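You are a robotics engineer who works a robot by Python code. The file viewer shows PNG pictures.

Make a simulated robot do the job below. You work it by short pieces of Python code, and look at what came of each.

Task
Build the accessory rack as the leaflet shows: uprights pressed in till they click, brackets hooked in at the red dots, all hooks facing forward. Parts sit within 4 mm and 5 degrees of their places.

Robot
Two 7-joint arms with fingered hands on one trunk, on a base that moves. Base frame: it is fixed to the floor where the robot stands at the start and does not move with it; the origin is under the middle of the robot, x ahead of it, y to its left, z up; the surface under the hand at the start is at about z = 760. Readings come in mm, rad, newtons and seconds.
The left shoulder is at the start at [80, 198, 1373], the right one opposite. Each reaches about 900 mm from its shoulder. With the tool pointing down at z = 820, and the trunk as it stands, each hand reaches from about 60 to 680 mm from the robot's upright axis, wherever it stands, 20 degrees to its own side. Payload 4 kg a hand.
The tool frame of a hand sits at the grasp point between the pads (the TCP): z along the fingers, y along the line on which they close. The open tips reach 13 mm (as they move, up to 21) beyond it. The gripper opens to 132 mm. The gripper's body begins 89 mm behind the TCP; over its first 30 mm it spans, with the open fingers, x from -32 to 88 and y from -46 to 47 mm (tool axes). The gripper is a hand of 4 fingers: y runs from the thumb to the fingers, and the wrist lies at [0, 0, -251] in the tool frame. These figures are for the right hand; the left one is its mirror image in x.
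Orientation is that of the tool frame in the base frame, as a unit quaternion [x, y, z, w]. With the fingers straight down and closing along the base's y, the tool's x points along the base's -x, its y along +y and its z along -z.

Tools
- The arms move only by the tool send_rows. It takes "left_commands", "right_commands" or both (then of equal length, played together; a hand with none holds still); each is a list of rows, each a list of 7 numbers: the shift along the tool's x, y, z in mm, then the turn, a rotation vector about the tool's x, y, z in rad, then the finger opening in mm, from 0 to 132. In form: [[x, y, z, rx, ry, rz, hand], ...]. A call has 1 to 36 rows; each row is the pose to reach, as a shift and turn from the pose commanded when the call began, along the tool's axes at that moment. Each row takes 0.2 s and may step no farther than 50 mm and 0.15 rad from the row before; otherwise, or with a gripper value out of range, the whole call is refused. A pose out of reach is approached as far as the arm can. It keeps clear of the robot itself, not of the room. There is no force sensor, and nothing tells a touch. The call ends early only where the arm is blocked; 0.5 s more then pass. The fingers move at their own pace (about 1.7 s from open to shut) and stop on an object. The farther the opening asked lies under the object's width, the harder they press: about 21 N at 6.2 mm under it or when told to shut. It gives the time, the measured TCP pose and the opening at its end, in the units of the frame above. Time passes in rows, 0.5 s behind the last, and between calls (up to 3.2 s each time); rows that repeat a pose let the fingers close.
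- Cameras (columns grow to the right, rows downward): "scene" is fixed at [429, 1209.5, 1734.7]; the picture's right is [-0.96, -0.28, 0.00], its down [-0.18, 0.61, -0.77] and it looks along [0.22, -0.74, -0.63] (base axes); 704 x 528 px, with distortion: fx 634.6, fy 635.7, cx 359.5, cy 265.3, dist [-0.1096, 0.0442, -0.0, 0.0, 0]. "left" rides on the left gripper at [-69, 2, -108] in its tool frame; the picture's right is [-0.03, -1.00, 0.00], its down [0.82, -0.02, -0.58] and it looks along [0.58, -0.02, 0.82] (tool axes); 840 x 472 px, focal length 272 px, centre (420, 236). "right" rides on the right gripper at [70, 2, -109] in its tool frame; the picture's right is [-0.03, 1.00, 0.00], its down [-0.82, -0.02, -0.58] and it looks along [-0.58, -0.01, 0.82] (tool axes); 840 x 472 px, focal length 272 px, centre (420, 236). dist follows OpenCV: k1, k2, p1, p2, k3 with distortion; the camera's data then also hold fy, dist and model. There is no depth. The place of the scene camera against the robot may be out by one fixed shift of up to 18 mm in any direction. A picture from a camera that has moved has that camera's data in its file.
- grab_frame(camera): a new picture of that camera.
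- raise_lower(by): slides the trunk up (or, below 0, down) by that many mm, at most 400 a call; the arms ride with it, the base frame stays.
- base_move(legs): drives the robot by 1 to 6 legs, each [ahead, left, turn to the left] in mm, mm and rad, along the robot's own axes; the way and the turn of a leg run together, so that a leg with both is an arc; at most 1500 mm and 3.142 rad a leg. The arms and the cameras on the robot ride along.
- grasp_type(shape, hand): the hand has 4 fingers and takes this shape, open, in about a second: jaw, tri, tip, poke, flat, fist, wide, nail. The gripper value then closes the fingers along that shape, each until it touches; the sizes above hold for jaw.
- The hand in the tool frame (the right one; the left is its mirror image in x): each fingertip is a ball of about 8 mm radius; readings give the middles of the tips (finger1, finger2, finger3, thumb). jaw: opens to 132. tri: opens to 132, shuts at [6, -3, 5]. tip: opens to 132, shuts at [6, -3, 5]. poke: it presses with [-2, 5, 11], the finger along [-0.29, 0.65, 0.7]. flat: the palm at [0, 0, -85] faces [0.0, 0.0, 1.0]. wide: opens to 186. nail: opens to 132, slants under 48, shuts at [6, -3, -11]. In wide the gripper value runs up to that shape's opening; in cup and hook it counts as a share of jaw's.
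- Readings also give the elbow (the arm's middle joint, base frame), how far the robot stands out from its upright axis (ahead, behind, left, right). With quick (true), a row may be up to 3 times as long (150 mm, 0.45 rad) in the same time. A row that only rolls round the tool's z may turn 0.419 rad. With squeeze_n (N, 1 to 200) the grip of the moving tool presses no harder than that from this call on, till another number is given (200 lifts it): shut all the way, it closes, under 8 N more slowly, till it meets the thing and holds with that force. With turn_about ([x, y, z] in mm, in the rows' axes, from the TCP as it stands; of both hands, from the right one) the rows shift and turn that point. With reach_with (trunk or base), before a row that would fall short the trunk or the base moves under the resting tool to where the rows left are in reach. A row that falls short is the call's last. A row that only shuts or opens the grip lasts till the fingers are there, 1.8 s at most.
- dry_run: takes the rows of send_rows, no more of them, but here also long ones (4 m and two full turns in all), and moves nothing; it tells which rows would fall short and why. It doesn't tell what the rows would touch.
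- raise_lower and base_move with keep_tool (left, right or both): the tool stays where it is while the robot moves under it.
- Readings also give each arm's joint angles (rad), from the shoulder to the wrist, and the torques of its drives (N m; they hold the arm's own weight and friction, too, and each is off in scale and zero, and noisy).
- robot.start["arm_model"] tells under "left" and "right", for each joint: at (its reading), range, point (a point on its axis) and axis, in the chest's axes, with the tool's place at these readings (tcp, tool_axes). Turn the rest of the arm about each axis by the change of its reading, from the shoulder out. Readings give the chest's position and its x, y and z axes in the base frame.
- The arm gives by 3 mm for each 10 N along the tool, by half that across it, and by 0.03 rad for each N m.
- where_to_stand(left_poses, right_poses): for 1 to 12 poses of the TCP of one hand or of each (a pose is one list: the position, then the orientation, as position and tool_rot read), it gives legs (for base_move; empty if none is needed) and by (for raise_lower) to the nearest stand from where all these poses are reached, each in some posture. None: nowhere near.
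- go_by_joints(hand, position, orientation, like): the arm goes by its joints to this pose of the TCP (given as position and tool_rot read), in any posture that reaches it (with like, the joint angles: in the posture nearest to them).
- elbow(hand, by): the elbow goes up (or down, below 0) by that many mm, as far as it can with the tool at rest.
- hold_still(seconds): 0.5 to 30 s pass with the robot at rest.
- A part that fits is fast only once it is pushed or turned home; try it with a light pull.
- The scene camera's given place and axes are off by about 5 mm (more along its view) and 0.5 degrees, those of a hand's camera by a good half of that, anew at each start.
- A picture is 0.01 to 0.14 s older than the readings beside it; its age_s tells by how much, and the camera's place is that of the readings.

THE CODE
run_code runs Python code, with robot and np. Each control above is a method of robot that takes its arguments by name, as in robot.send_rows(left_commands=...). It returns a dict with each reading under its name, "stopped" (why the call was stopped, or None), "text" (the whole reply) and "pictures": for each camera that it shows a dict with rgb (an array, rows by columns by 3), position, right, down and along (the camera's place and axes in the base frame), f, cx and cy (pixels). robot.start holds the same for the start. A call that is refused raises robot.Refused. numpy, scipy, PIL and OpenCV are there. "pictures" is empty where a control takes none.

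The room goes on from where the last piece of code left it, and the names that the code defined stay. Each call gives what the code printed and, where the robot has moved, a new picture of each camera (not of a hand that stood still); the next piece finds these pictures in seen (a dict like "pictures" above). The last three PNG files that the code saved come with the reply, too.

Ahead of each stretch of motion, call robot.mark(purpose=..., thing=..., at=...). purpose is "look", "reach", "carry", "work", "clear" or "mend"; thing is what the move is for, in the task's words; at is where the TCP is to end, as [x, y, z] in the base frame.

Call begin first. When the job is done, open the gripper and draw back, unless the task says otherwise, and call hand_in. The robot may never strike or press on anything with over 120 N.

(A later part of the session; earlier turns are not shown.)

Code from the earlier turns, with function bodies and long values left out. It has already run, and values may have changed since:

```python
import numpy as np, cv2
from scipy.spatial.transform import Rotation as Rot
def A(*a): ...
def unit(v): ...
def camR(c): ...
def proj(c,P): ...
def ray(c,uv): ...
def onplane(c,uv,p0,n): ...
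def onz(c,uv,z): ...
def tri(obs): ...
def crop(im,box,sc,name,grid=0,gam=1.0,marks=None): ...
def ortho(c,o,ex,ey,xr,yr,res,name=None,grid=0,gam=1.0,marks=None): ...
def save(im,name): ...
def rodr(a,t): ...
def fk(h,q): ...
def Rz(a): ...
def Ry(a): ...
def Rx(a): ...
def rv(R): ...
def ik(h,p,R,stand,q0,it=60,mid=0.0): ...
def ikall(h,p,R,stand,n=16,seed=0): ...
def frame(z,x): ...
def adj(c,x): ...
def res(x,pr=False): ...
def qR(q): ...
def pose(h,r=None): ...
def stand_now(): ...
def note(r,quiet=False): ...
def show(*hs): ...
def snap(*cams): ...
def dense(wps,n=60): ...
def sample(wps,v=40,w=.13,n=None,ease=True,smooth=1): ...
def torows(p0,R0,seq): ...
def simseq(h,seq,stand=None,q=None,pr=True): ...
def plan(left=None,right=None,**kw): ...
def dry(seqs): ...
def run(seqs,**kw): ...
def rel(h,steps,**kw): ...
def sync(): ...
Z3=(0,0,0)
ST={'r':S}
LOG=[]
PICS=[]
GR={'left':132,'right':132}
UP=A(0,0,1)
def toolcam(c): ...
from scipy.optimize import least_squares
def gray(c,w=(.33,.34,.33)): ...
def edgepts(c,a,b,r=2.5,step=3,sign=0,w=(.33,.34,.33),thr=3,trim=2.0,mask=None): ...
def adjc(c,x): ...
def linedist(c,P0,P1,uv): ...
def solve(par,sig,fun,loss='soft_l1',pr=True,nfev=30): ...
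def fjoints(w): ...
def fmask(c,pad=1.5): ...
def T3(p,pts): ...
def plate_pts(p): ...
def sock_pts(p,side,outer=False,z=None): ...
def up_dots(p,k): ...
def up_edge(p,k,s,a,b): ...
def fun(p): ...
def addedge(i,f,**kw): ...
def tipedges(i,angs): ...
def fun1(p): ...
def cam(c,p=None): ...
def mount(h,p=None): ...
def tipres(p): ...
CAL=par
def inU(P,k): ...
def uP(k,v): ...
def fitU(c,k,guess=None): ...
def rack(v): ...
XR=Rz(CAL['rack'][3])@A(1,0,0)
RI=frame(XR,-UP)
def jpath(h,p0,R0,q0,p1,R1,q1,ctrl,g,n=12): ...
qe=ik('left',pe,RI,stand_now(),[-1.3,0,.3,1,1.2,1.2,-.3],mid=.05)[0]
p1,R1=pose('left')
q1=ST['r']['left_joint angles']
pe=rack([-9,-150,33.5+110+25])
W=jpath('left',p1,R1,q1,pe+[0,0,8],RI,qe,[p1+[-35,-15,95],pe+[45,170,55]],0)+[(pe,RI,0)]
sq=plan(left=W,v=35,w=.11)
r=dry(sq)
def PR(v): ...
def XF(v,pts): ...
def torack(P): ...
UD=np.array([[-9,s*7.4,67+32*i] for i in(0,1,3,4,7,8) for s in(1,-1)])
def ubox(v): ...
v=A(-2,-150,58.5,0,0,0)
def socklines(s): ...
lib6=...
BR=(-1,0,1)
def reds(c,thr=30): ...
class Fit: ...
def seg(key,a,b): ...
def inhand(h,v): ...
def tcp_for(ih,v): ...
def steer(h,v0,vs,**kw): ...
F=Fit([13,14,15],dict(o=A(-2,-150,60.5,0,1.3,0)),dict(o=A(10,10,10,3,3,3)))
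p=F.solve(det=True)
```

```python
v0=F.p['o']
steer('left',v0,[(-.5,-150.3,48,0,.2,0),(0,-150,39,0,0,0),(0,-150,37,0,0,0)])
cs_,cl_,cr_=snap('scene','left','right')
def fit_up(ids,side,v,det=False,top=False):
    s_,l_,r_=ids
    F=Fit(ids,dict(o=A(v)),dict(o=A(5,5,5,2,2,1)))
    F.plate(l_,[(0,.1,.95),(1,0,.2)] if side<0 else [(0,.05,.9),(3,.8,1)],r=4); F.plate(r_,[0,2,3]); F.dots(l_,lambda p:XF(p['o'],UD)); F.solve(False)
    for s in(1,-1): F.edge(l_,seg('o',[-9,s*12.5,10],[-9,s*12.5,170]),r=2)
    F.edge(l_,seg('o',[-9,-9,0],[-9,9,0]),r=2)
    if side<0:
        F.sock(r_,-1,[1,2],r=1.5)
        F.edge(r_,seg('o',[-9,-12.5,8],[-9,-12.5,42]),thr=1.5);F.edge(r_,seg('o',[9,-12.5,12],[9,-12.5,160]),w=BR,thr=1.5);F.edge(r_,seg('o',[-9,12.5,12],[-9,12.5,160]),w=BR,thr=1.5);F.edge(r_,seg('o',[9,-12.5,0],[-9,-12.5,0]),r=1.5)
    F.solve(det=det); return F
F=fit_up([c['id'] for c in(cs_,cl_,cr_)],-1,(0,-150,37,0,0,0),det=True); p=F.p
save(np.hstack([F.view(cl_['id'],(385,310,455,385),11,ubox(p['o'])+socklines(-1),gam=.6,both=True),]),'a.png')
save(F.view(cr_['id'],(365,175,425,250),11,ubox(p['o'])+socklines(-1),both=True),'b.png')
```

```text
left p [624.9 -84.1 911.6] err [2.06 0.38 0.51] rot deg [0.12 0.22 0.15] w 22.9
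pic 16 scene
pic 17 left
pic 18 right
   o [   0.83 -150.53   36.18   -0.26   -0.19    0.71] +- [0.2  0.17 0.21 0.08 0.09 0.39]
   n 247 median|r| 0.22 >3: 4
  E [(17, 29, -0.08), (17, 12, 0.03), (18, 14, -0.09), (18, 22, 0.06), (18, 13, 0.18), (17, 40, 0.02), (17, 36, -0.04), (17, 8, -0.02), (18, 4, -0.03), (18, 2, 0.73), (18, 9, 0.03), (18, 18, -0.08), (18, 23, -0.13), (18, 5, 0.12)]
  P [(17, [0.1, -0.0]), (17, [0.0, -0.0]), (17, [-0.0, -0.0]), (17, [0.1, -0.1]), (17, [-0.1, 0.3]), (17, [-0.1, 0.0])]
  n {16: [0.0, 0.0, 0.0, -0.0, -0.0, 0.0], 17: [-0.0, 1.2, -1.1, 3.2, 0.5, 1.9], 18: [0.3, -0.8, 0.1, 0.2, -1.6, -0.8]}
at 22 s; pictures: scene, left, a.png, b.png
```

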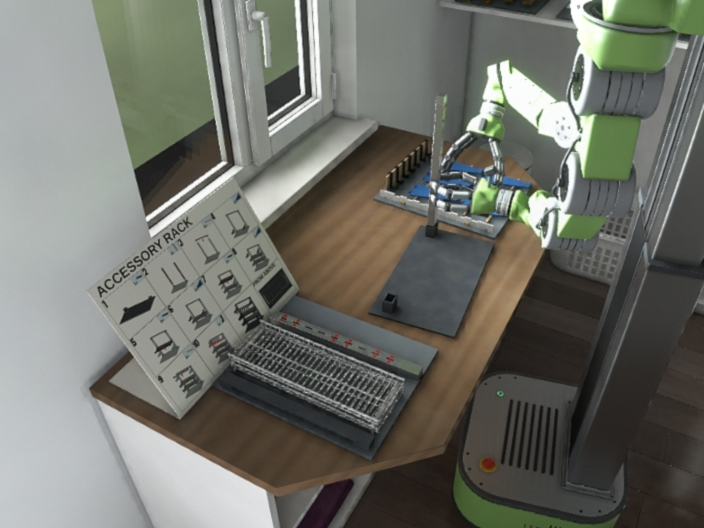

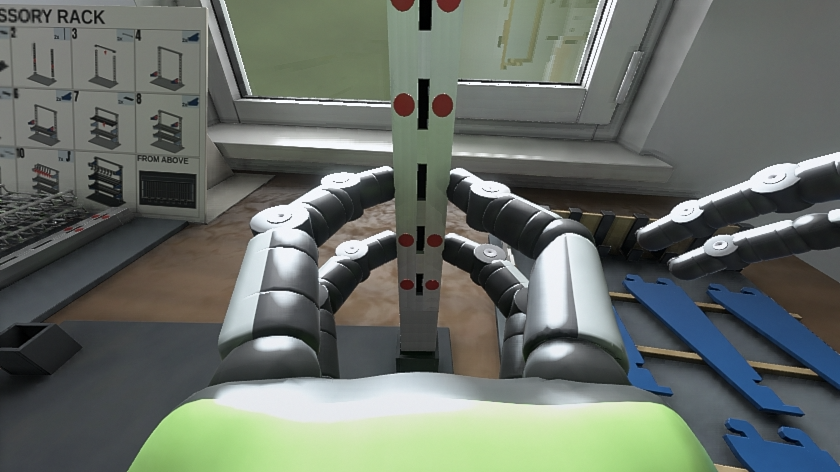

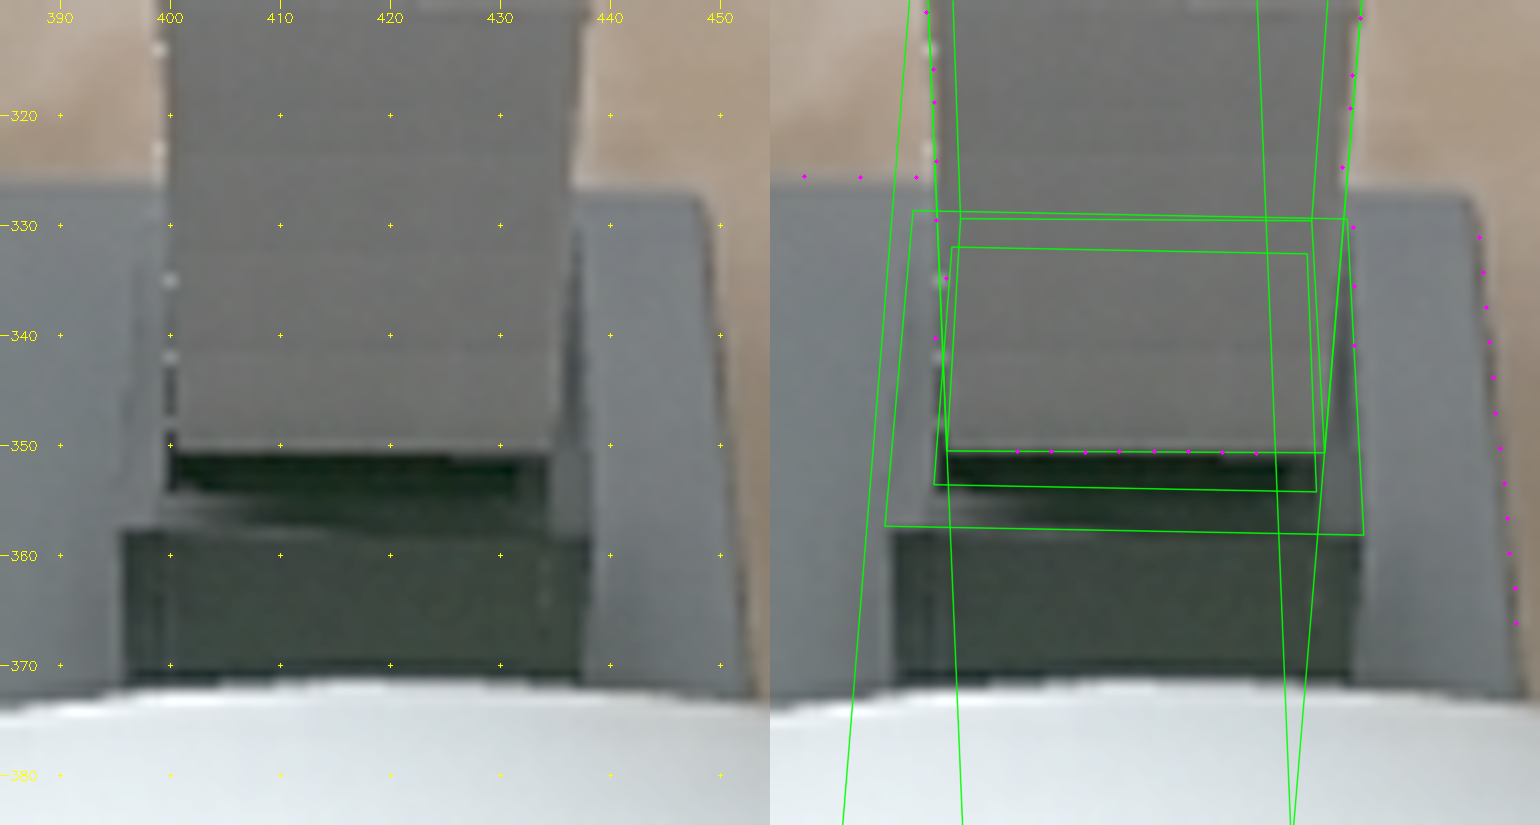

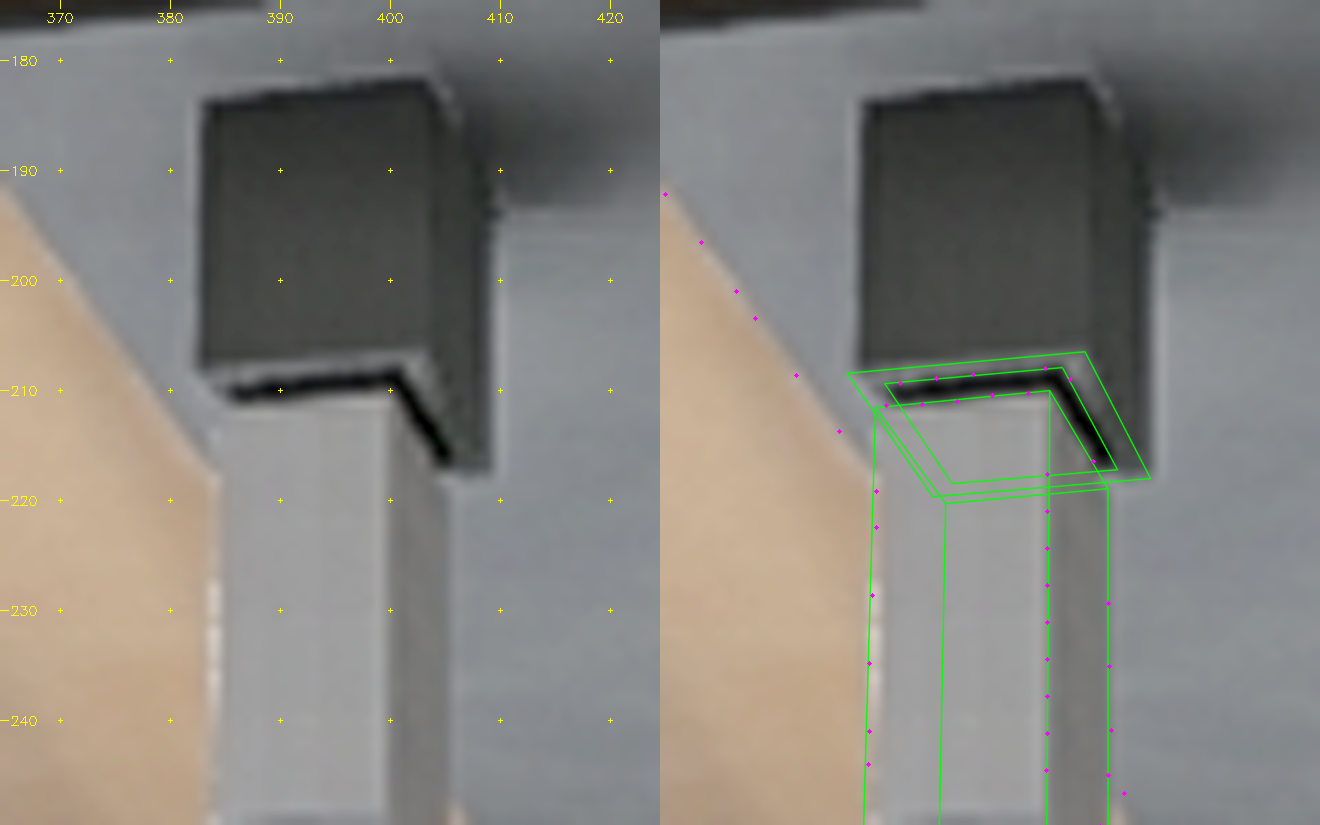

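```python
v0=A(.8,-150.4,36.2,-.2,-.15,.2)
steer('left',v0,[(0,-150,35.5,0,0,0),(0,-150,33,0,0,0),(0,-150,30,0,0,0),(0,-150,24,0,0,0)])
cs_,cl_,cr_=snap('scene','left','right'); print(ST['r']['left_joint torques'],[l['left_joint torques'] for l in LOG[-3:-1]])
def quick_up(ids,side,v):
    s_,l_,r_=ids
    F=Fit([l_],dict(o=A(v)),dict(o=A(5,5,8,2,2,1)))
    F.plate(l_,[(0,.1,.95),(1,0,.2)] if side<0 else [(0,.05,.9),(3,.8,1)],r=4); F.dots(l_,lambda p:XF(p['o'],UD),maxd=14); F.solve(False)
    for s in(1,-1): F.edge(l_,seg('o',[-9,s*12.5,40],[-9,s*12.5,170]),r=2)
    F.solve(); print('in hand',inhand('left',F.p['o'])[0]); return F
F=quick_up([c['id'] for c in(cs_,cl_,cr_)],-1,(0,-150,24,0,0,0))
save(np.hstack([crop(cl_,(385,300,455,375),9,None,gam=.6),crop(cr_,(365,175,425,250),9,None,gam=.7)]),'a.png')
```

```text
left p [625.  -85.2 899.4] err [ 2.66 -0.82  0.49] rot deg [-0.09  0.26  0.52] w 22.9
pic 19 scene
pic 20 left
pic 21 right
[-0.11, 8.15, 8.83, 6.26, -1.27, -0.15, 0.03] [[-0.21, 8.23, 8.87, 6.34, -1.3, -0.12, 0.08], [0.18, 8.19, 8.52, 5.89, -1.31, -0.24, 0.08]]
   o [   0.59 -150.5    23.44    0.      0.18   -0.04] +- [0.53 0.2  0.49 0.08 0.26 0.62]
   n 121 median|r| 0.16 >3: 0
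in hand [109.78  -1.72   5.97]
at 23 s; pictures: scene, left, a.png
```

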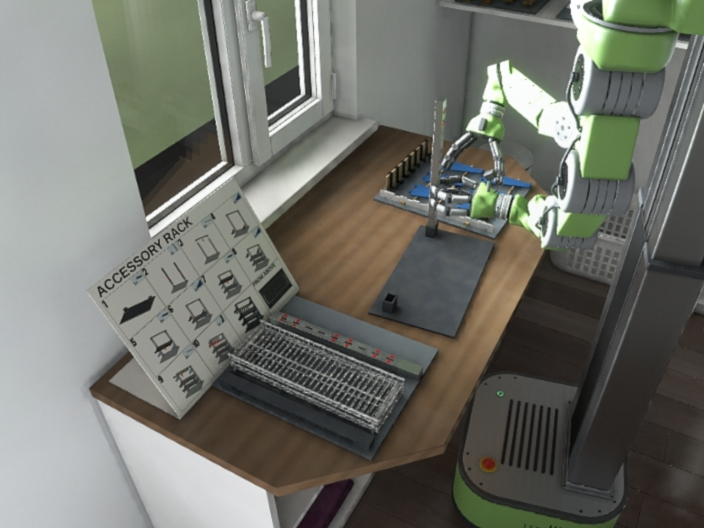

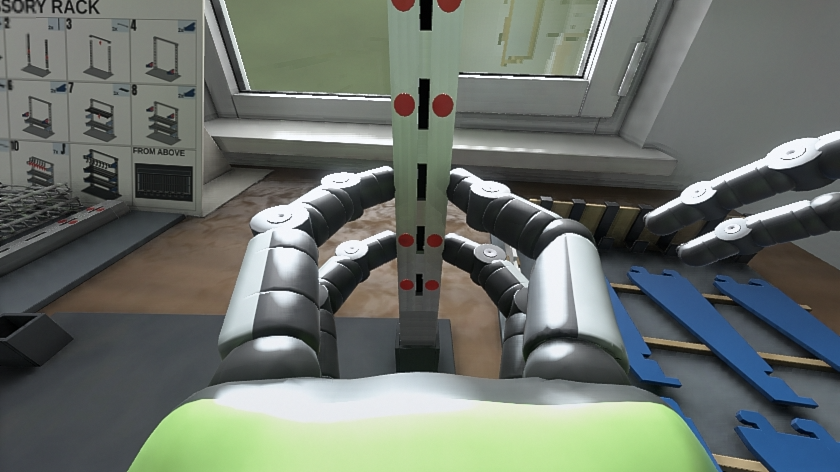

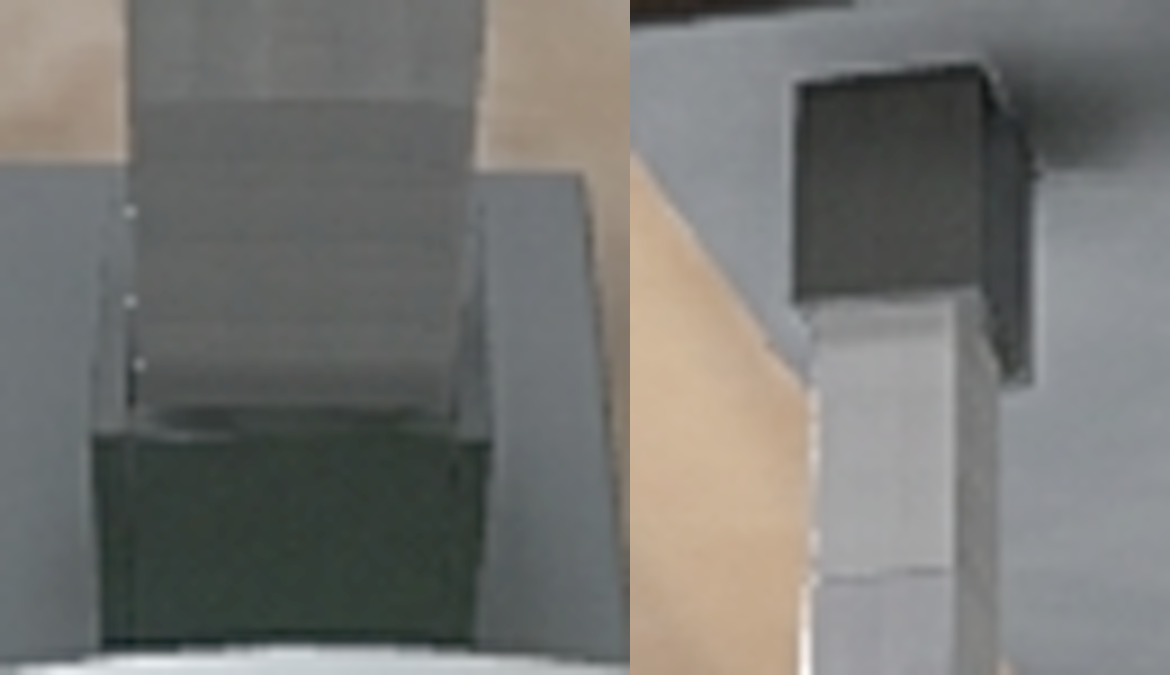

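```python
def force(h,ref,r=None):
    """rough force of the hand on the room (base axes), from the change of the joint torques"""
    r=r or ST['r']; q=r[h+'_joint angles']; t,T,pts,ax=fk(h,q); J=np.vstack([np.cross(ax,t-pts).T/1000,ax.T])
    d=np.array(r[h+'_joint torques'])-np.array(ref[h+'_joint torques']); w=1/A(.3,.3,.3,.3,.1,.1,.06)
    M=np.vstack([J.T*w[:,None],np.diag([1/50]*3+[1/.3]*3)]); x=np.linalg.lstsq(M,np.r_[d*w,np.zeros(6)],rcond=None)[0]
    C=Rz(stand_now()[2]); return np.round(np.r_[C@x[:3],C@x[3:]],1)
ref=ST['r']
robot.mark(purpose='work',thing='first upright',at=rack([-7,-150,110]).round().tolist())
v0=A(.2,-150.2,23.5,0,0,0)
steer('left',v0,[(0,-150,17,0,0,0),(0,-150,10,0,0,0),(0,-150,5,0,0,0),(0,-150,1,0,0,0),(0,-150,-2,0,0,0)])
print('F',force('left',ref),ST['r']['left_joint torques'])
ids=[c['id'] for c in snap('scene','left','right')]
F=quick_up(ids,-1,(0,-150,2,0,0,0))
save(np.hstack([crop(PICS[ids[1]],(385,270,455,375),9,None,gam=.6),crop(PICS[ids[2]],(365,175,425,280),9,None,gam=.7)]),'a.png')
```

```text
left p [623.  -85.3 876.3] err [ 0.84 -1.15  2.89] rot deg [-0.19 -0.06  0.11] w 22.8
F [-1.1 -4.9 -9.4 -0.1 -0.3  0.7] [-1.46, 8.01, 5.76, 3.61, 0.11, -0.62, 0.09]
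pic 22 scene
pic 23 left
pic 24 right
   o [   0.62 -150.11    0.71    0.07    0.      0.41] +- [0.55 0.2  0.48 0.08 0.27 0.63]
   n 126 median|r| 0.13 >3: 0
in hand [109.48  -0.85   7.36]
at 24 s; pictures: scene, left, a.png
```

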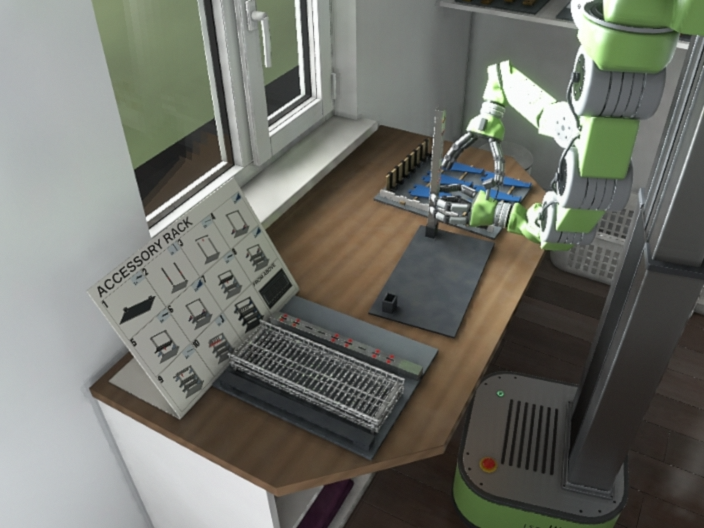

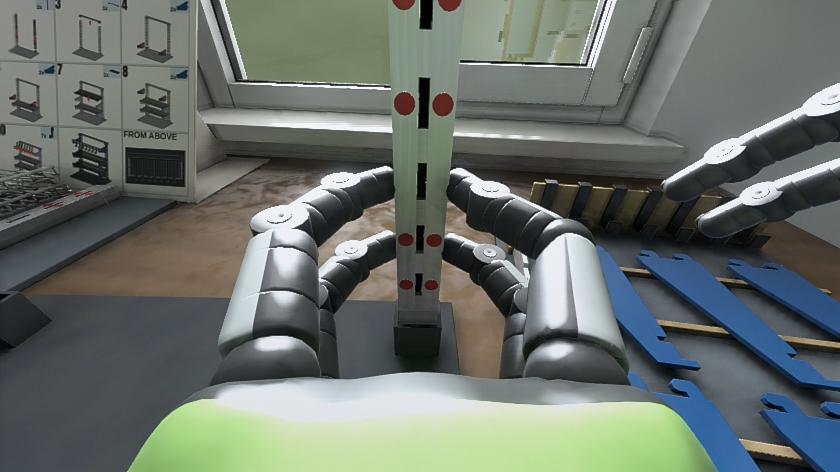

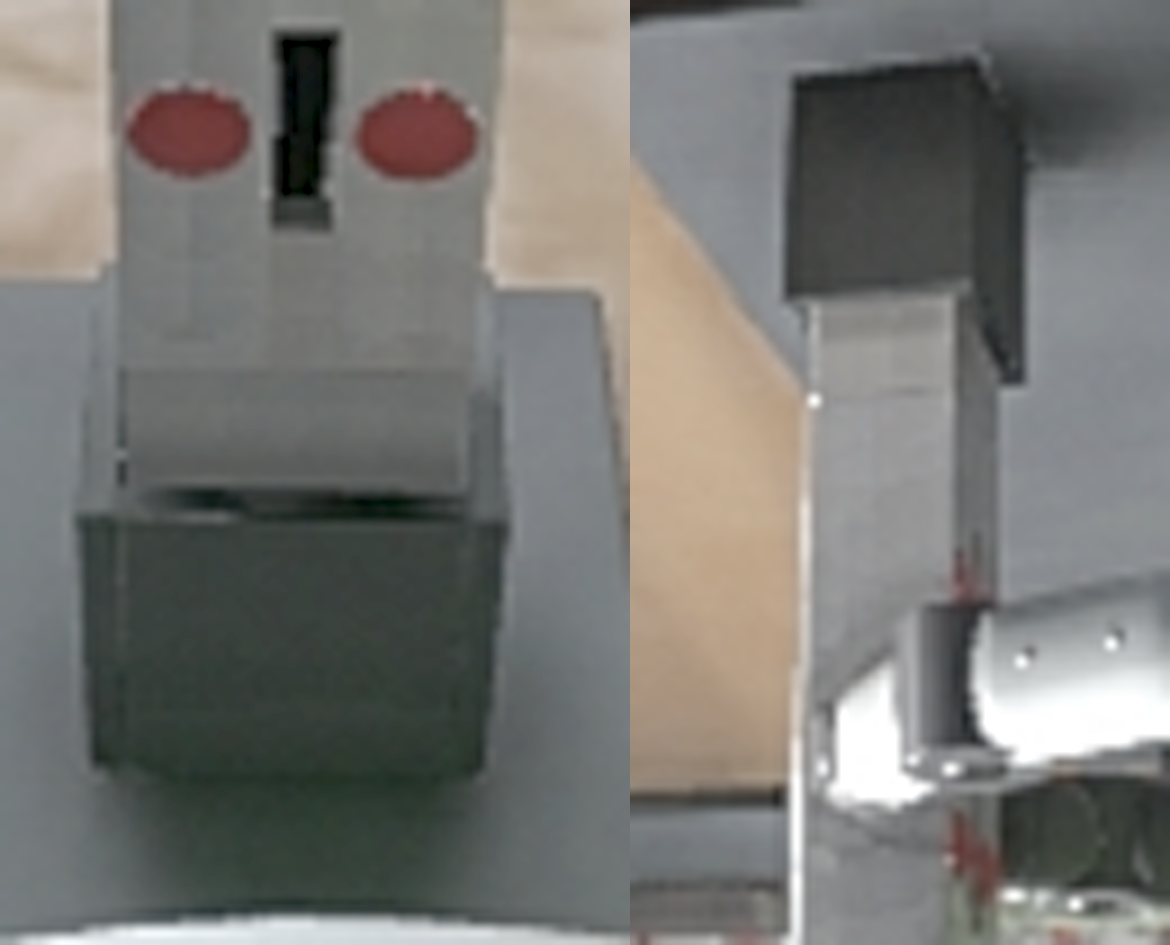

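```python
rel('left',[((0,0,-3),Z3,0),((0,0,-6),Z3,0)])
print('F',force('left',ref)); ids=[c['id'] for c in snap('scene','left','right')]; F=quick_up(ids,-1,(0,-150,0,0,0,0))
rel('left',[((0,0,6),Z3,0),((0,0,11),Z3,0),((0,0,13),Z3,0)])
print('F',force('left',ref)); ids=[c['id'] for c in snap('scene','left','right')]; F=quick_up(ids,-1,(0,-150,0,0,0,0))
save(np.hstack([crop(PICS[i],(340,165,440,280),6,None,gam=.7) for i in(24,27,30)]),'a.png')
```

```text
left p [624.5 -85.  875.2] err [ 2.34 -0.85  7.79] rot deg [-0.52 -0.2   0.27] w 22.7
F [ -3.1  -7.4 -21.8  -0.1  -0.1   0.5]
pic 25 scene
pic 26 left
pic 27 right
   o [   0.78 -150.31    0.42    0.2     0.02   -0.01] +- [0.57 0.2  0.48 0.09 0.27 0.66]
   n 129 median|r| 0.16 >3: 0
in hand [108.68  -0.93   5.74]
left p [624.5 -84.7 877.4] err [ 2.34 -0.55 -3.01] rot deg [0.09 0.57 0.19] w 22.7
F [-1.2  1.6 10.3 -0.  -0.2  0.4]
pic 28 scene
pic 29 left
pic 30 right
   o [   0.4  -150.23    0.6     0.06    0.31   -0.01] +- [0.55 0.2  0.48 0.08 0.26 0.64]
   n 121 median|r| 0.17 >3: 0
in hand [110.58  -2.14   6.97]
at 26 s; pictures: scene, left, a.png
```

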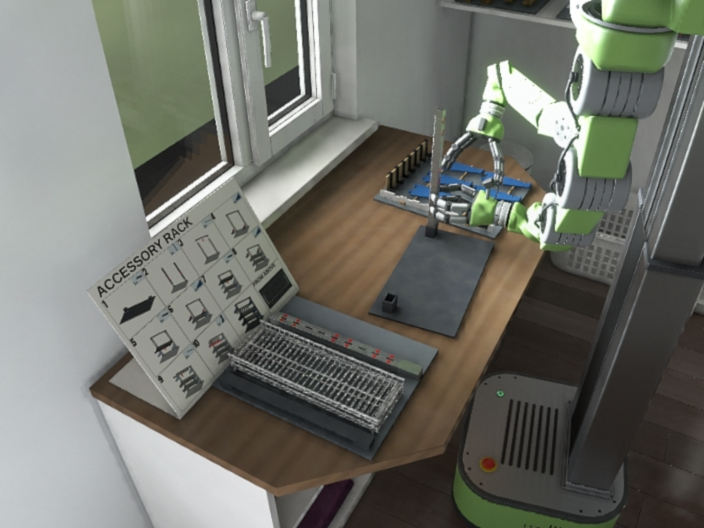

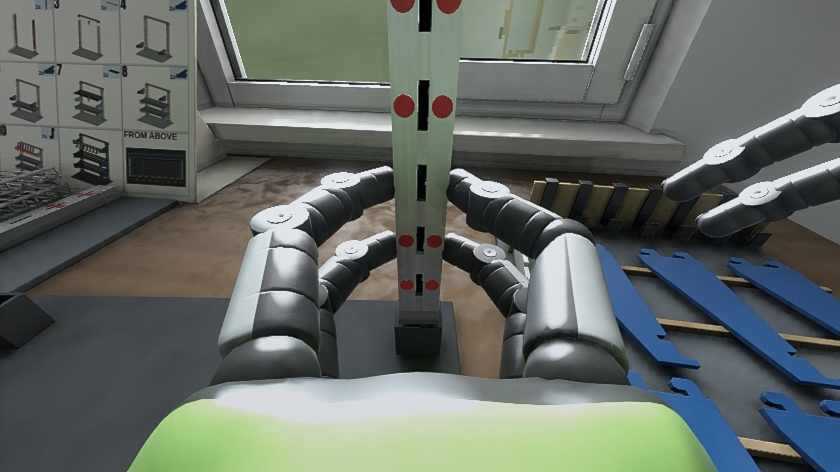

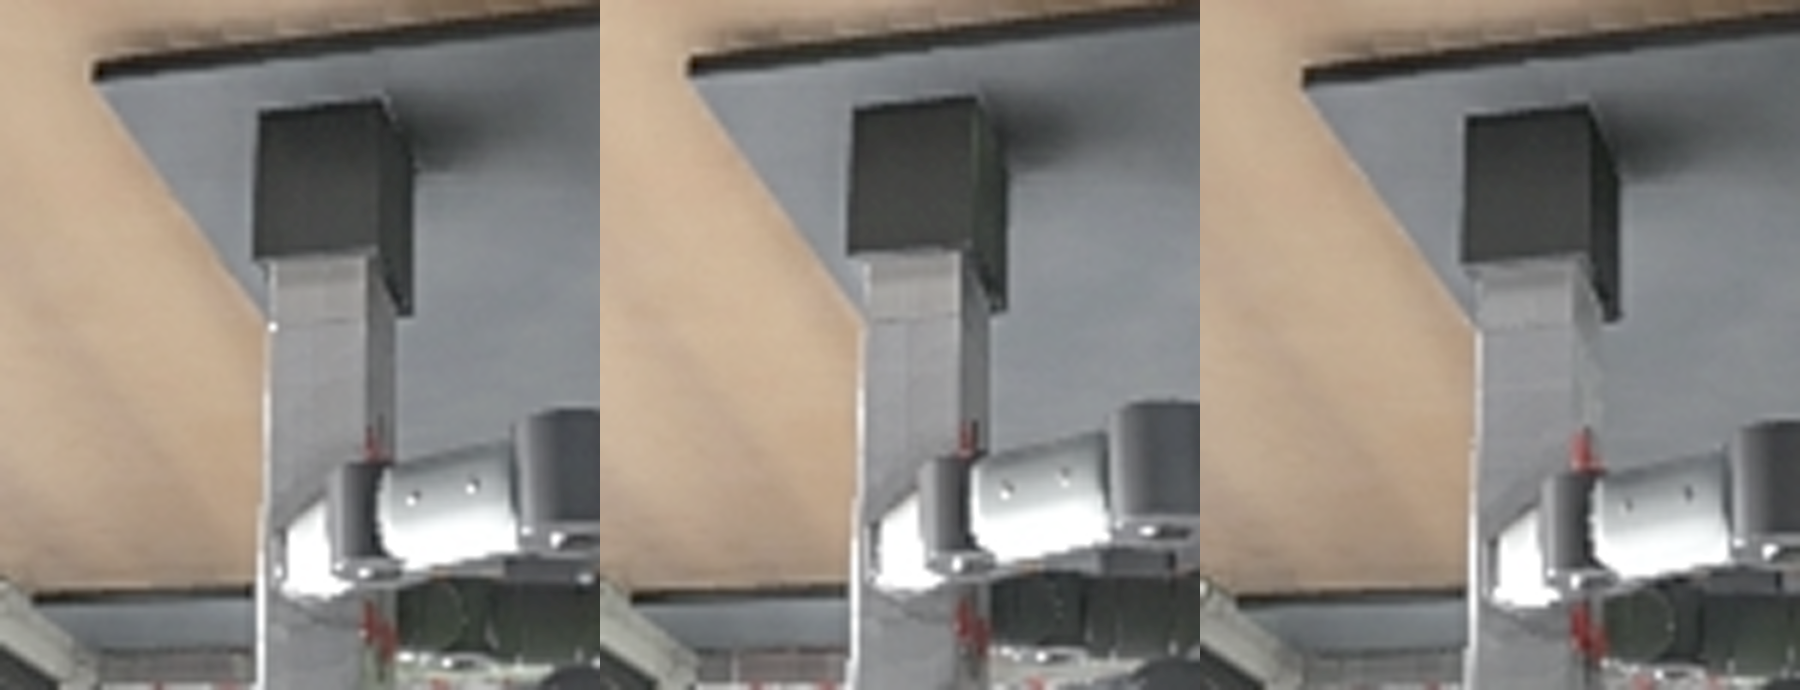

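```python
crop(PICS[9],(560,0,840,400),3.5,'a.png',grid=20,gam=.6)
crop(PICS[11],(520,0,840,320),4,'b.png',grid=20,gam=.6)
crop(PICS[4],(150,60,240,160),10,'c.png',grid=10,gam=.6)
```

```text
at 26 s; pictures: a.png, b.png, c.png
```

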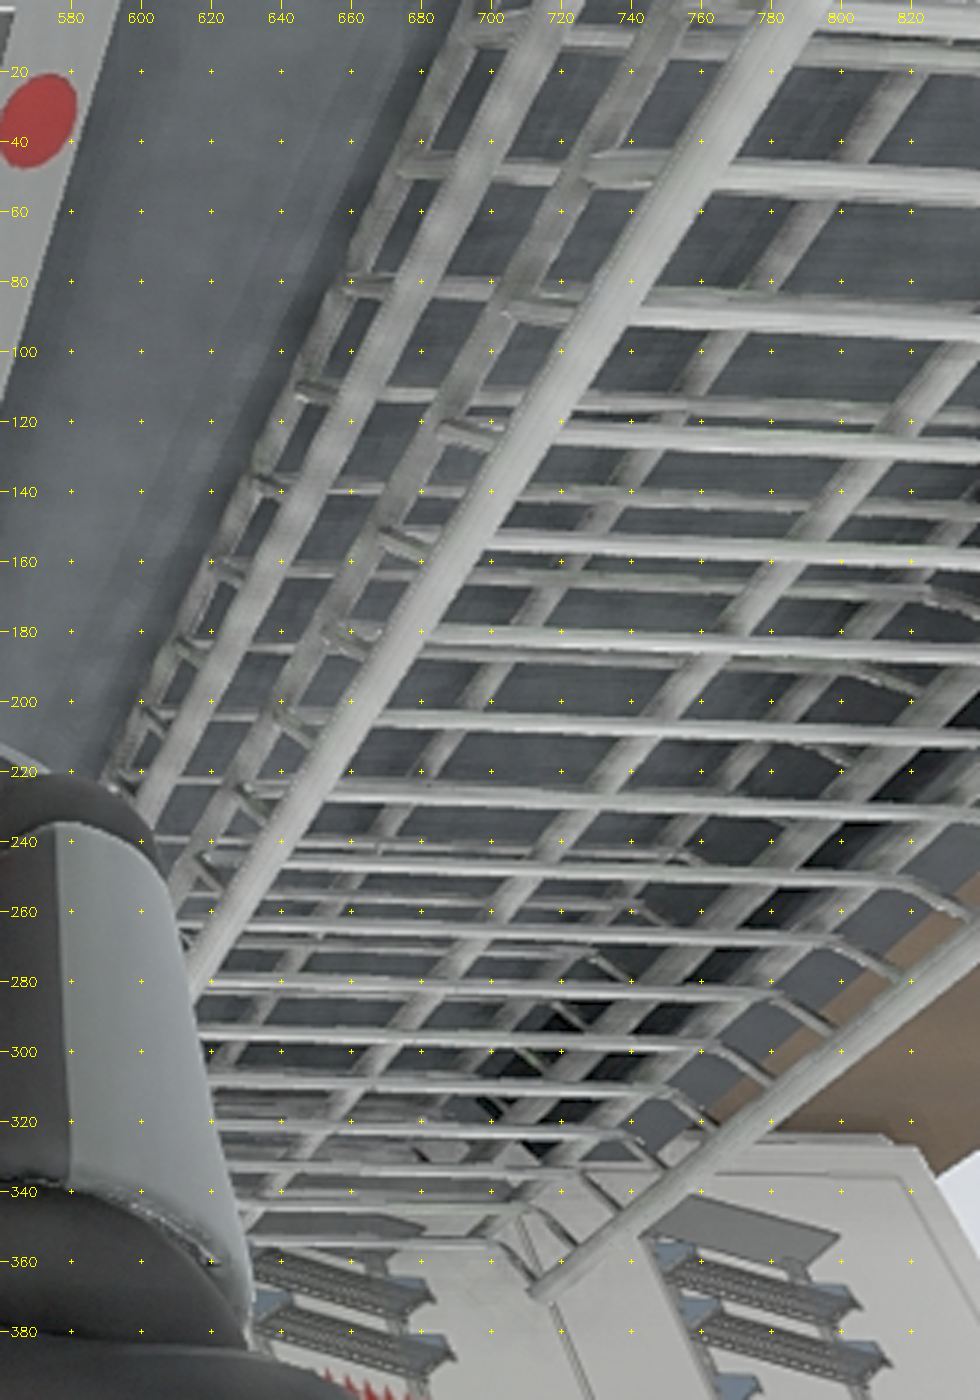

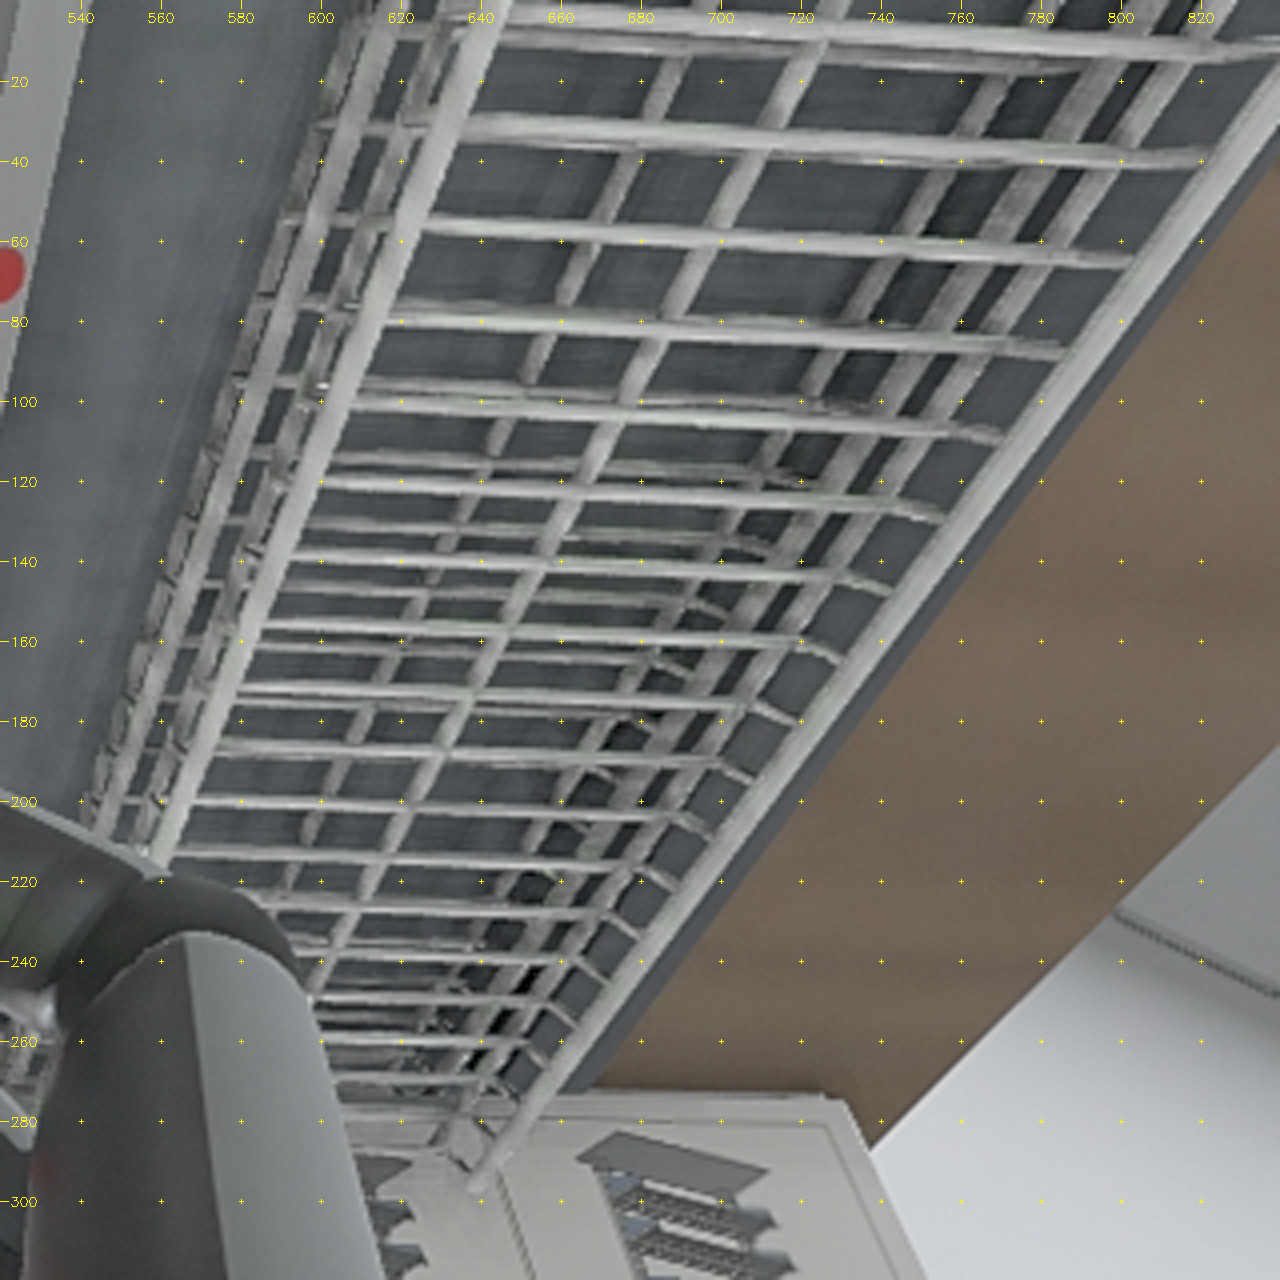

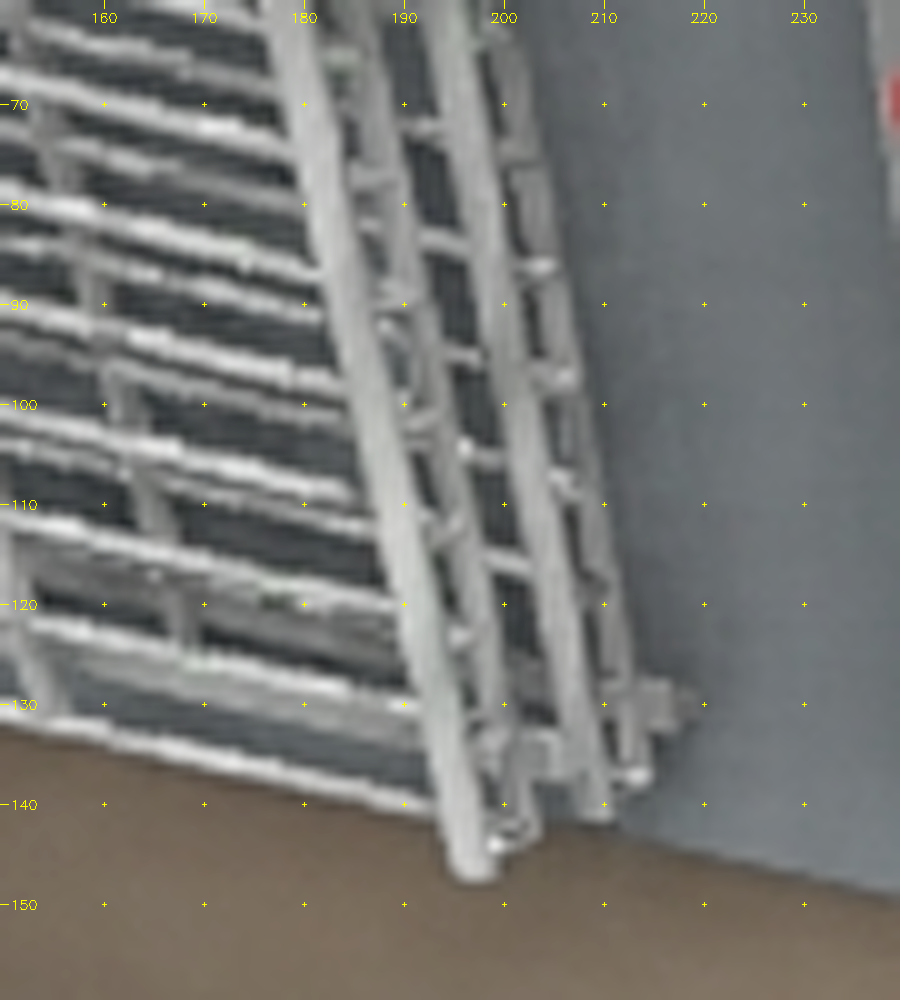

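```python
def triline(obs,z0=800):
    """a level line along B's direction: y at x=0, y at x=250, z (B frame)"""
    def f(x):
        a,b=uP('B',[[0,x[0],x[2]],[250,x[1],x[2]]]); return np.concatenate([linedist(cam(i),a,b,np.array(uv,float)) for i,uv in obs])
    s=least_squares(f,[60,60,20]); return np.round(s.x,1),np.round(s.fun,1)
print('upper right rim',triline([(9,[(789,0),(613,278)]),(11,[(645.5,0),(559,215)]),(4,[(178.5,60),(196.5,146)])]))
print('upper right low',triline([(9,[(752,0),(613,250)]),(11,[(633,0),(555,210)]),(4,[(186,60),(202,142)])]))
print('lower right rim',triline([(9,[(717,0),(602,230)]),(11,[(616.5,0),(544,208)]),(4,[(194,60),(209,140)])]))
print('lower right low',triline([(9,[(695,0),(593,218)]),(11,[(610,0),(543,200)]),(4,[(200,62),(213,137)])]))
print('upper mid',triline([(9,[(835,100),(646,334)]),(11,[(729,0),(599,245)]),(4,[(118,3),(154,130)])]))
print('upper left rim',triline([(9,[(838,268),(713,369)]),(11,[(838,22),(639,294)]),(4,[(45,8),(94,122)])]))
print('ends',inU(onz(cam(4),[(196.8,147.3),(94,124)],785+43),'B'),inU(onz(cam(9),[(712,370)],785+43),'B'))
d=reds(PICS[11]); print(inU(onz(cam(11),d[:,:2],785.2),'B'))
```

```text
upper right rim (array([57.6, 51.5, 24.9]), array([-0.6,  0.8, -0.7, -0.1,  1.2,  0.7]))
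upper right low (array([58.8, 56.1, 11.3]), array([ 0.3, -0.4, -0.1,  0.1,  0.7, -0.8]))
lower right rim (array([54.6, 50.4,  3.6]), array([ 0.8, -1. ,  0.3,  0.3, -0.6, -0.9]))
lower right low (array([ 60.2,  55.9, -13.7]), array([ 0.6, -0.5,  0.5, -0.2, -0.3, -0.9]))
upper mid (array([108.3, 106.1,  14.5]), array([ 1.1, -1.9, -0.8,  1. ,  1.4, -1.4]))
upper left rim (array([163.2, 158.8,  26.1]), array([-0.3,  0.4,  0.3,  0.1, -0.8,  0.5]))
ends [[-50.2   45.16  42.84]
 [-48.39 146.78  42.84]] [[250.7  123.32  42.84]]
[[ 96.11  -7.81   0.04]
 [ 96.13   7.01   0.04]
 [118.75 -68.68   0.04]
 [118.65 -41.98   0.04]
 [128.04  -7.92   0.04]
 [128.04   6.95   0.04]
 [223.95  -8.02   0.04]
 [235.56 -68.09   0.04]
 [235.35 -41.02   0.04]
 [294.93 -67.89   0.04]
 [294.7  -40.28   0.04]
 [362.21 197.54   0.04]
 [362.24 302.64   0.04]
 [542.65 460.2    0.04]]
at 26 s; pictures: none, as the robot has not moved
```

```python
CAL['uB']=CAL['uB']+np.r_[(Rz(CAL['uB'][2])@A(0,-.45,0))[:2],0]
tB=Rz(CAL['uB'][2])@A(1,0,0); RB=frame(-UP,-tB); gB=uP('B',[43,-.5,-2]); print(gB)
robot.mark(purpose='clear',thing='first upright',at=rack([-60,-150,115]).round().tolist())
rel('left',[((0,0,-3.5),Z3,0),((0,0,-3.5),Z3,44)])
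p0,R0=pose('left'); p1=p0-45*XR+[0,0,8]
q1=ST['r']['left_joint angles']; pe=gB+[0,0,70]
qe=ik('left',pe,RB,stand_now(),[.26,-.1,.6,1,2.5,2,-2.6],mid=.05)[0]; print(qe)
W=[(p1,R0,44)]+jpath('left',p1,R0,q1,pe,RB,qe,[p1+[-25,80,50],pe+[-20,-60,90]],34)+[(gB+[0,0,14],RB,34)]
sq=plan(left=W,v=40,w=.12); r=dry(sq)
print(np.array([np.r_[p,R[:,2],R[:,0]] for p,R,g in sq['left']]))
```

```text
[665.05 364.76 783.16]
left p [624.1 -86.9 877. ] err [ 1.94 -2.75  0.09] rot deg [-0.1   0.1   0.19] w 44.1
[ 0.27 -0.3   0.76  1.33  2.34  2.24 -2.84]
left rows 26 worst 0.0 maxdq 0.19 min|q6| 1.66 elbow zmin 1046 q [ 0.27 -0.09  0.3   1.48  2.43  2.1  -2.76]
DRY every row is in reach
[[600.93 -84.24 881.15   0.99  -0.11   0.01   0.01   0.    -1.  ]
 [583.81 -76.42 886.87   1.    -0.06  -0.    -0.     0.03  -1.  ]
 [577.03 -66.93 892.     1.     0.03  -0.04  -0.04   0.08  -1.  ]
 [575.86 -55.62 896.68   0.99   0.14  -0.07  -0.09   0.13  -0.99]
 [575.55 -42.45 901.05   0.97   0.23  -0.12  -0.16   0.17  -0.97]
 [575.96 -27.72 905.12   0.93   0.32  -0.16  -0.23   0.2   -0.95]
 [577.08 -11.44 908.84   0.89   0.4   -0.21  -0.32   0.22  -0.92]
 [578.91   6.37 912.19   0.84   0.48  -0.26  -0.41   0.22  -0.88]
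 [581.42  25.62 915.12   0.77   0.55  -0.32  -0.5    0.22  -0.84]
 [584.63  46.32 917.58   0.7    0.61  -0.37  -0.59   0.2   -0.78]
 [588.5   68.38 919.51   0.62   0.66  -0.43  -0.68   0.17  -0.72]
 [593.02  91.75 920.83   0.54   0.69  -0.49  -0.76   0.13  -0.64]
 [598.15 116.29 921.46   0.45   0.7   -0.55  -0.83   0.09  -0.56]
 [603.87 141.87 921.29   0.36   0.71  -0.61  -0.88   0.04  -0.47]
 [610.1  168.29 920.23   0.27   0.69  -0.67  -0.93   0.    -0.37]
 [616.76 195.25 918.14   0.18   0.66  -0.73  -0.96  -0.04  -0.27]
 [623.79 222.4  914.72   0.11   0.6   -0.79  -0.98  -0.05  -0.18]
 [631.01 249.3  910.     0.04   0.53  -0.84  -0.99  -0.06  -0.09]
 [638.2  275.24 903.81  -0.01   0.45  -0.89  -1.    -0.05  -0.01]
 [645.13 299.47 895.9   -0.04   0.36  -0.93  -1.    -0.01   0.04]
 [651.61 321.45 886.4   -0.05   0.26  -0.96  -1.     0.03   0.07]
 [657.3  340.2  875.16  -0.05   0.16  -0.99  -0.99   0.09   0.06]
 [661.75 354.42 860.3   -0.02   0.07  -1.    -0.99   0.16   0.03]
 [664.32 362.51 838.66   0.    -0.    -1.    -0.98   0.2    0.  ]
 [665.05 364.76 810.98   0.    -0.    -1.    -0.98   0.2    0.  ]
 [665.05 364.76 797.16   0.    -0.    -1.    -0.98   0.2    0.  ]]
at 28 s; pictures: scene, left
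```

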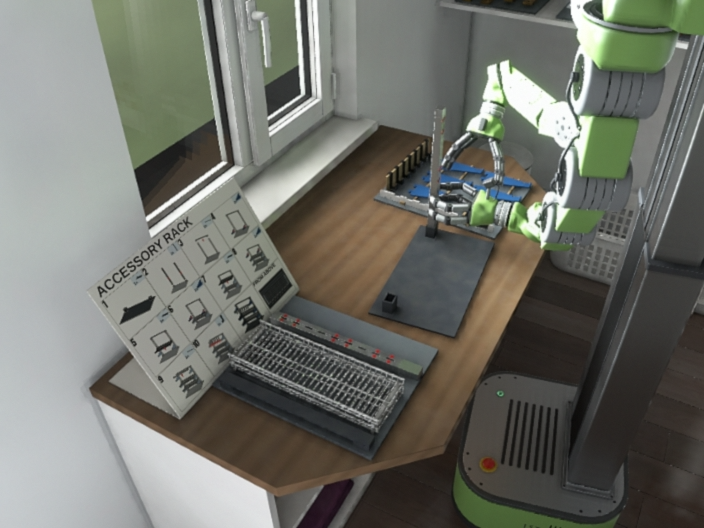

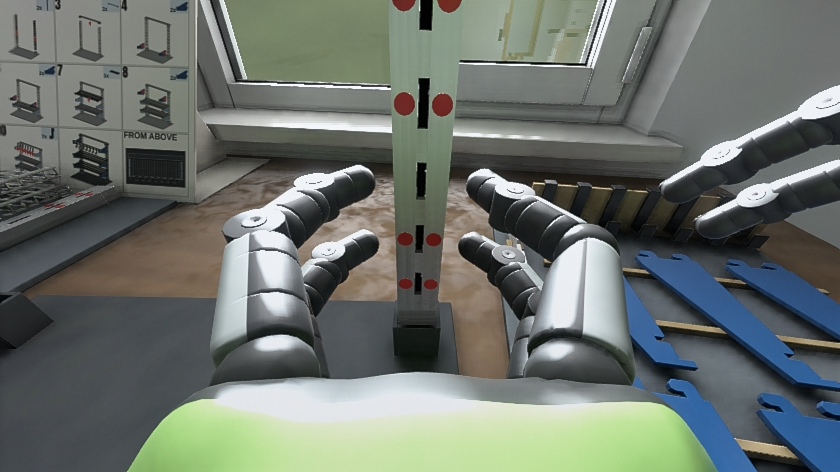

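```python
def bez(p0,R0,p1,R1,ctrl,g,n=12,lead=1.0,bump=None):
    pts=[np.array(p0,float)]+[np.array(c,float) for c in ctrl]+[np.array(p1,float)]; w=rv(R1@R0.T); out=[]
    for s in np.arange(1,n+1)/n:
        b=list(pts)
        while len(b)>1: b=[x*(1-s)+y*s for x,y in zip(b[:-1],b[1:])]
        u=min(1,s*lead); R=Rot.from_rotvec(w*u).as_matrix()@R0
        if bump is not None: R=R@Rot.from_rotvec(np.radians(A(bump))*np.sin(np.pi*u)).as_matrix()
        out.append((b[0],R,g))
    return out
W=[(p1,R0,44)]+bez(p1,R0,pe,RB,[p1+[-20,80,50],pe+[-20,-70,80]],34,lead=1.05)+[(gB+[0,0,14],RB,34)]
sq=plan(left=W,v=40,w=.12); r=dry(sq)
if 'every row' in r['text']:
    robot.mark(purpose='reach',thing='second upright',at=gB.round().tolist())
    run(sq); cs_,c,cr_=snap('scene','left','right'); show('left'); print(fitU(c,'B'))
```

```text
left rows 18 worst 0.0 maxdq 0.37 min|q6| 1.3 elbow zmin 1047 q [ 0.27 -0.13  0.38  1.44  2.44  2.08 -2.75]
DRY every row is in reach
STOPPED stopped in row 14 (left hand): the arm was blocked (arm near the robot's body); the commanded pose is now the measured one
left err [-26.05 -94.76 106.64] rot deg [ -3.5  -20.72   0.79] w 33.8
pic 31 scene
pic 32 left
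pic 33 right
left p [639.  270.  903.8] x [-0.9165, 0.1777, -0.3585] z [0.354, -0.0573, -0.9335] w 33.8 q [ 0.07 -1.03  1.25  1.5   2.74  1.63 -2.32] elb [242.9, 263.7, 1125.2]
t 30.7 stand [ 235.9   70.5    0.1 1369.2]
[[-0.07  2.39  0.  ]
 [-0.08  2.37  0.  ]
 [-0.13  2.37  0.  ]
 [-0.1   2.3   0.  ]
 [-1.28  1.15  0.  ]]
at 31 s; pictures: scene, left
```

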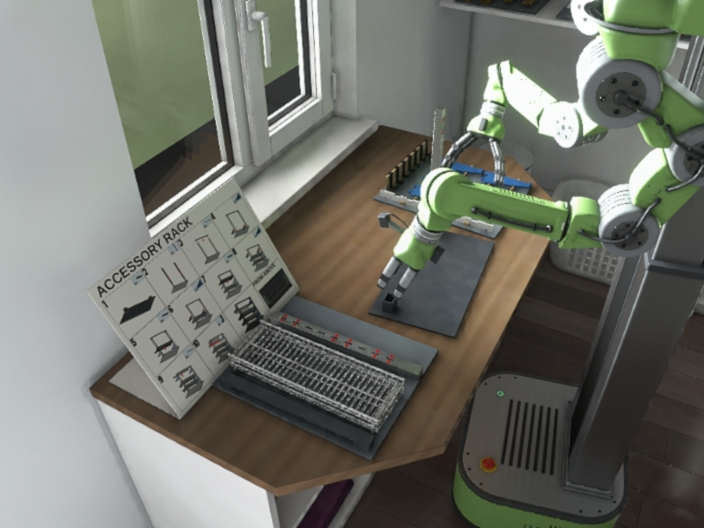

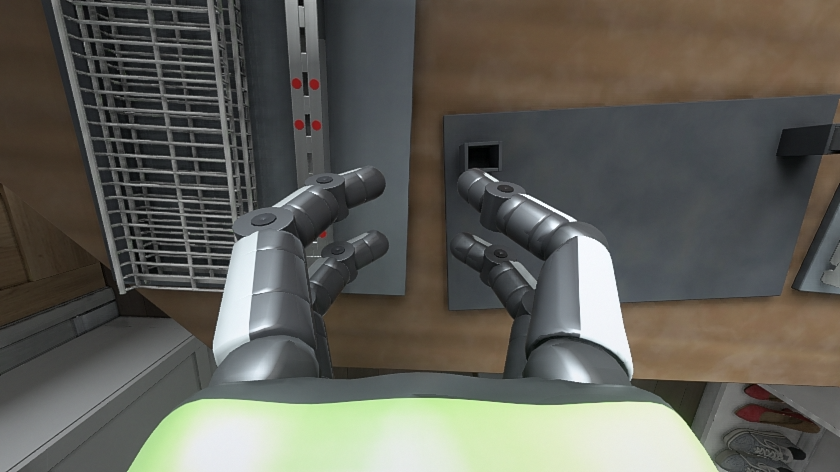

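```python
sync(); p0,R0=pose('left')
W=bez(p0,R0,gB+[0,0,50],RB,[gB+[0,-20,120]],34,lead=1.1)+[(gB+[0,0,14],RB,34)]
sq=plan(left=W,v=28,w=.08); r=dry(sq)
if 'every row' in r['text']:
    run(sq); cs_,c,cr_=snap('scene','left','right'); show('left'); print(fitU(c,'B'))
```

```text
left rows 8 worst 0.0 maxdq 0.18 min|q6| 1.81 elbow zmin 1052 q [ 0.27 -0.15  0.43  1.4   2.44  2.07 -2.74]
DRY every row is in reach
STOPPED stopped in row 2 (left hand): the arm was blocked (arm near the robot's body); the commanded pose is now the measured one
left err [-25.15 -92.96 103.44] rot deg [ -3.32 -20.04   0.68] w 33.8
pic 34 scene
pic 35 left
pic 36 right
left p [639.9 271.8 900.6] x [-0.9204, 0.1803, -0.3469] z [0.3428, -0.0546, -0.9378] w 33.8 q [ 0.07 -1.01  1.24  1.51  2.72  1.67 -2.34] elb [244.4, 261.9, 1121.5]
t 32.1 stand [ 238.2   71.3    0.1 1364.1]
[[-1.39  0.74  0.  ]
 [-1.38  0.76  0.  ]
 [-1.28  0.8   0.  ]
 [-1.31  0.78  0.  ]
 [-1.66  0.32  0.  ]]
at 32 s; pictures: scene
```

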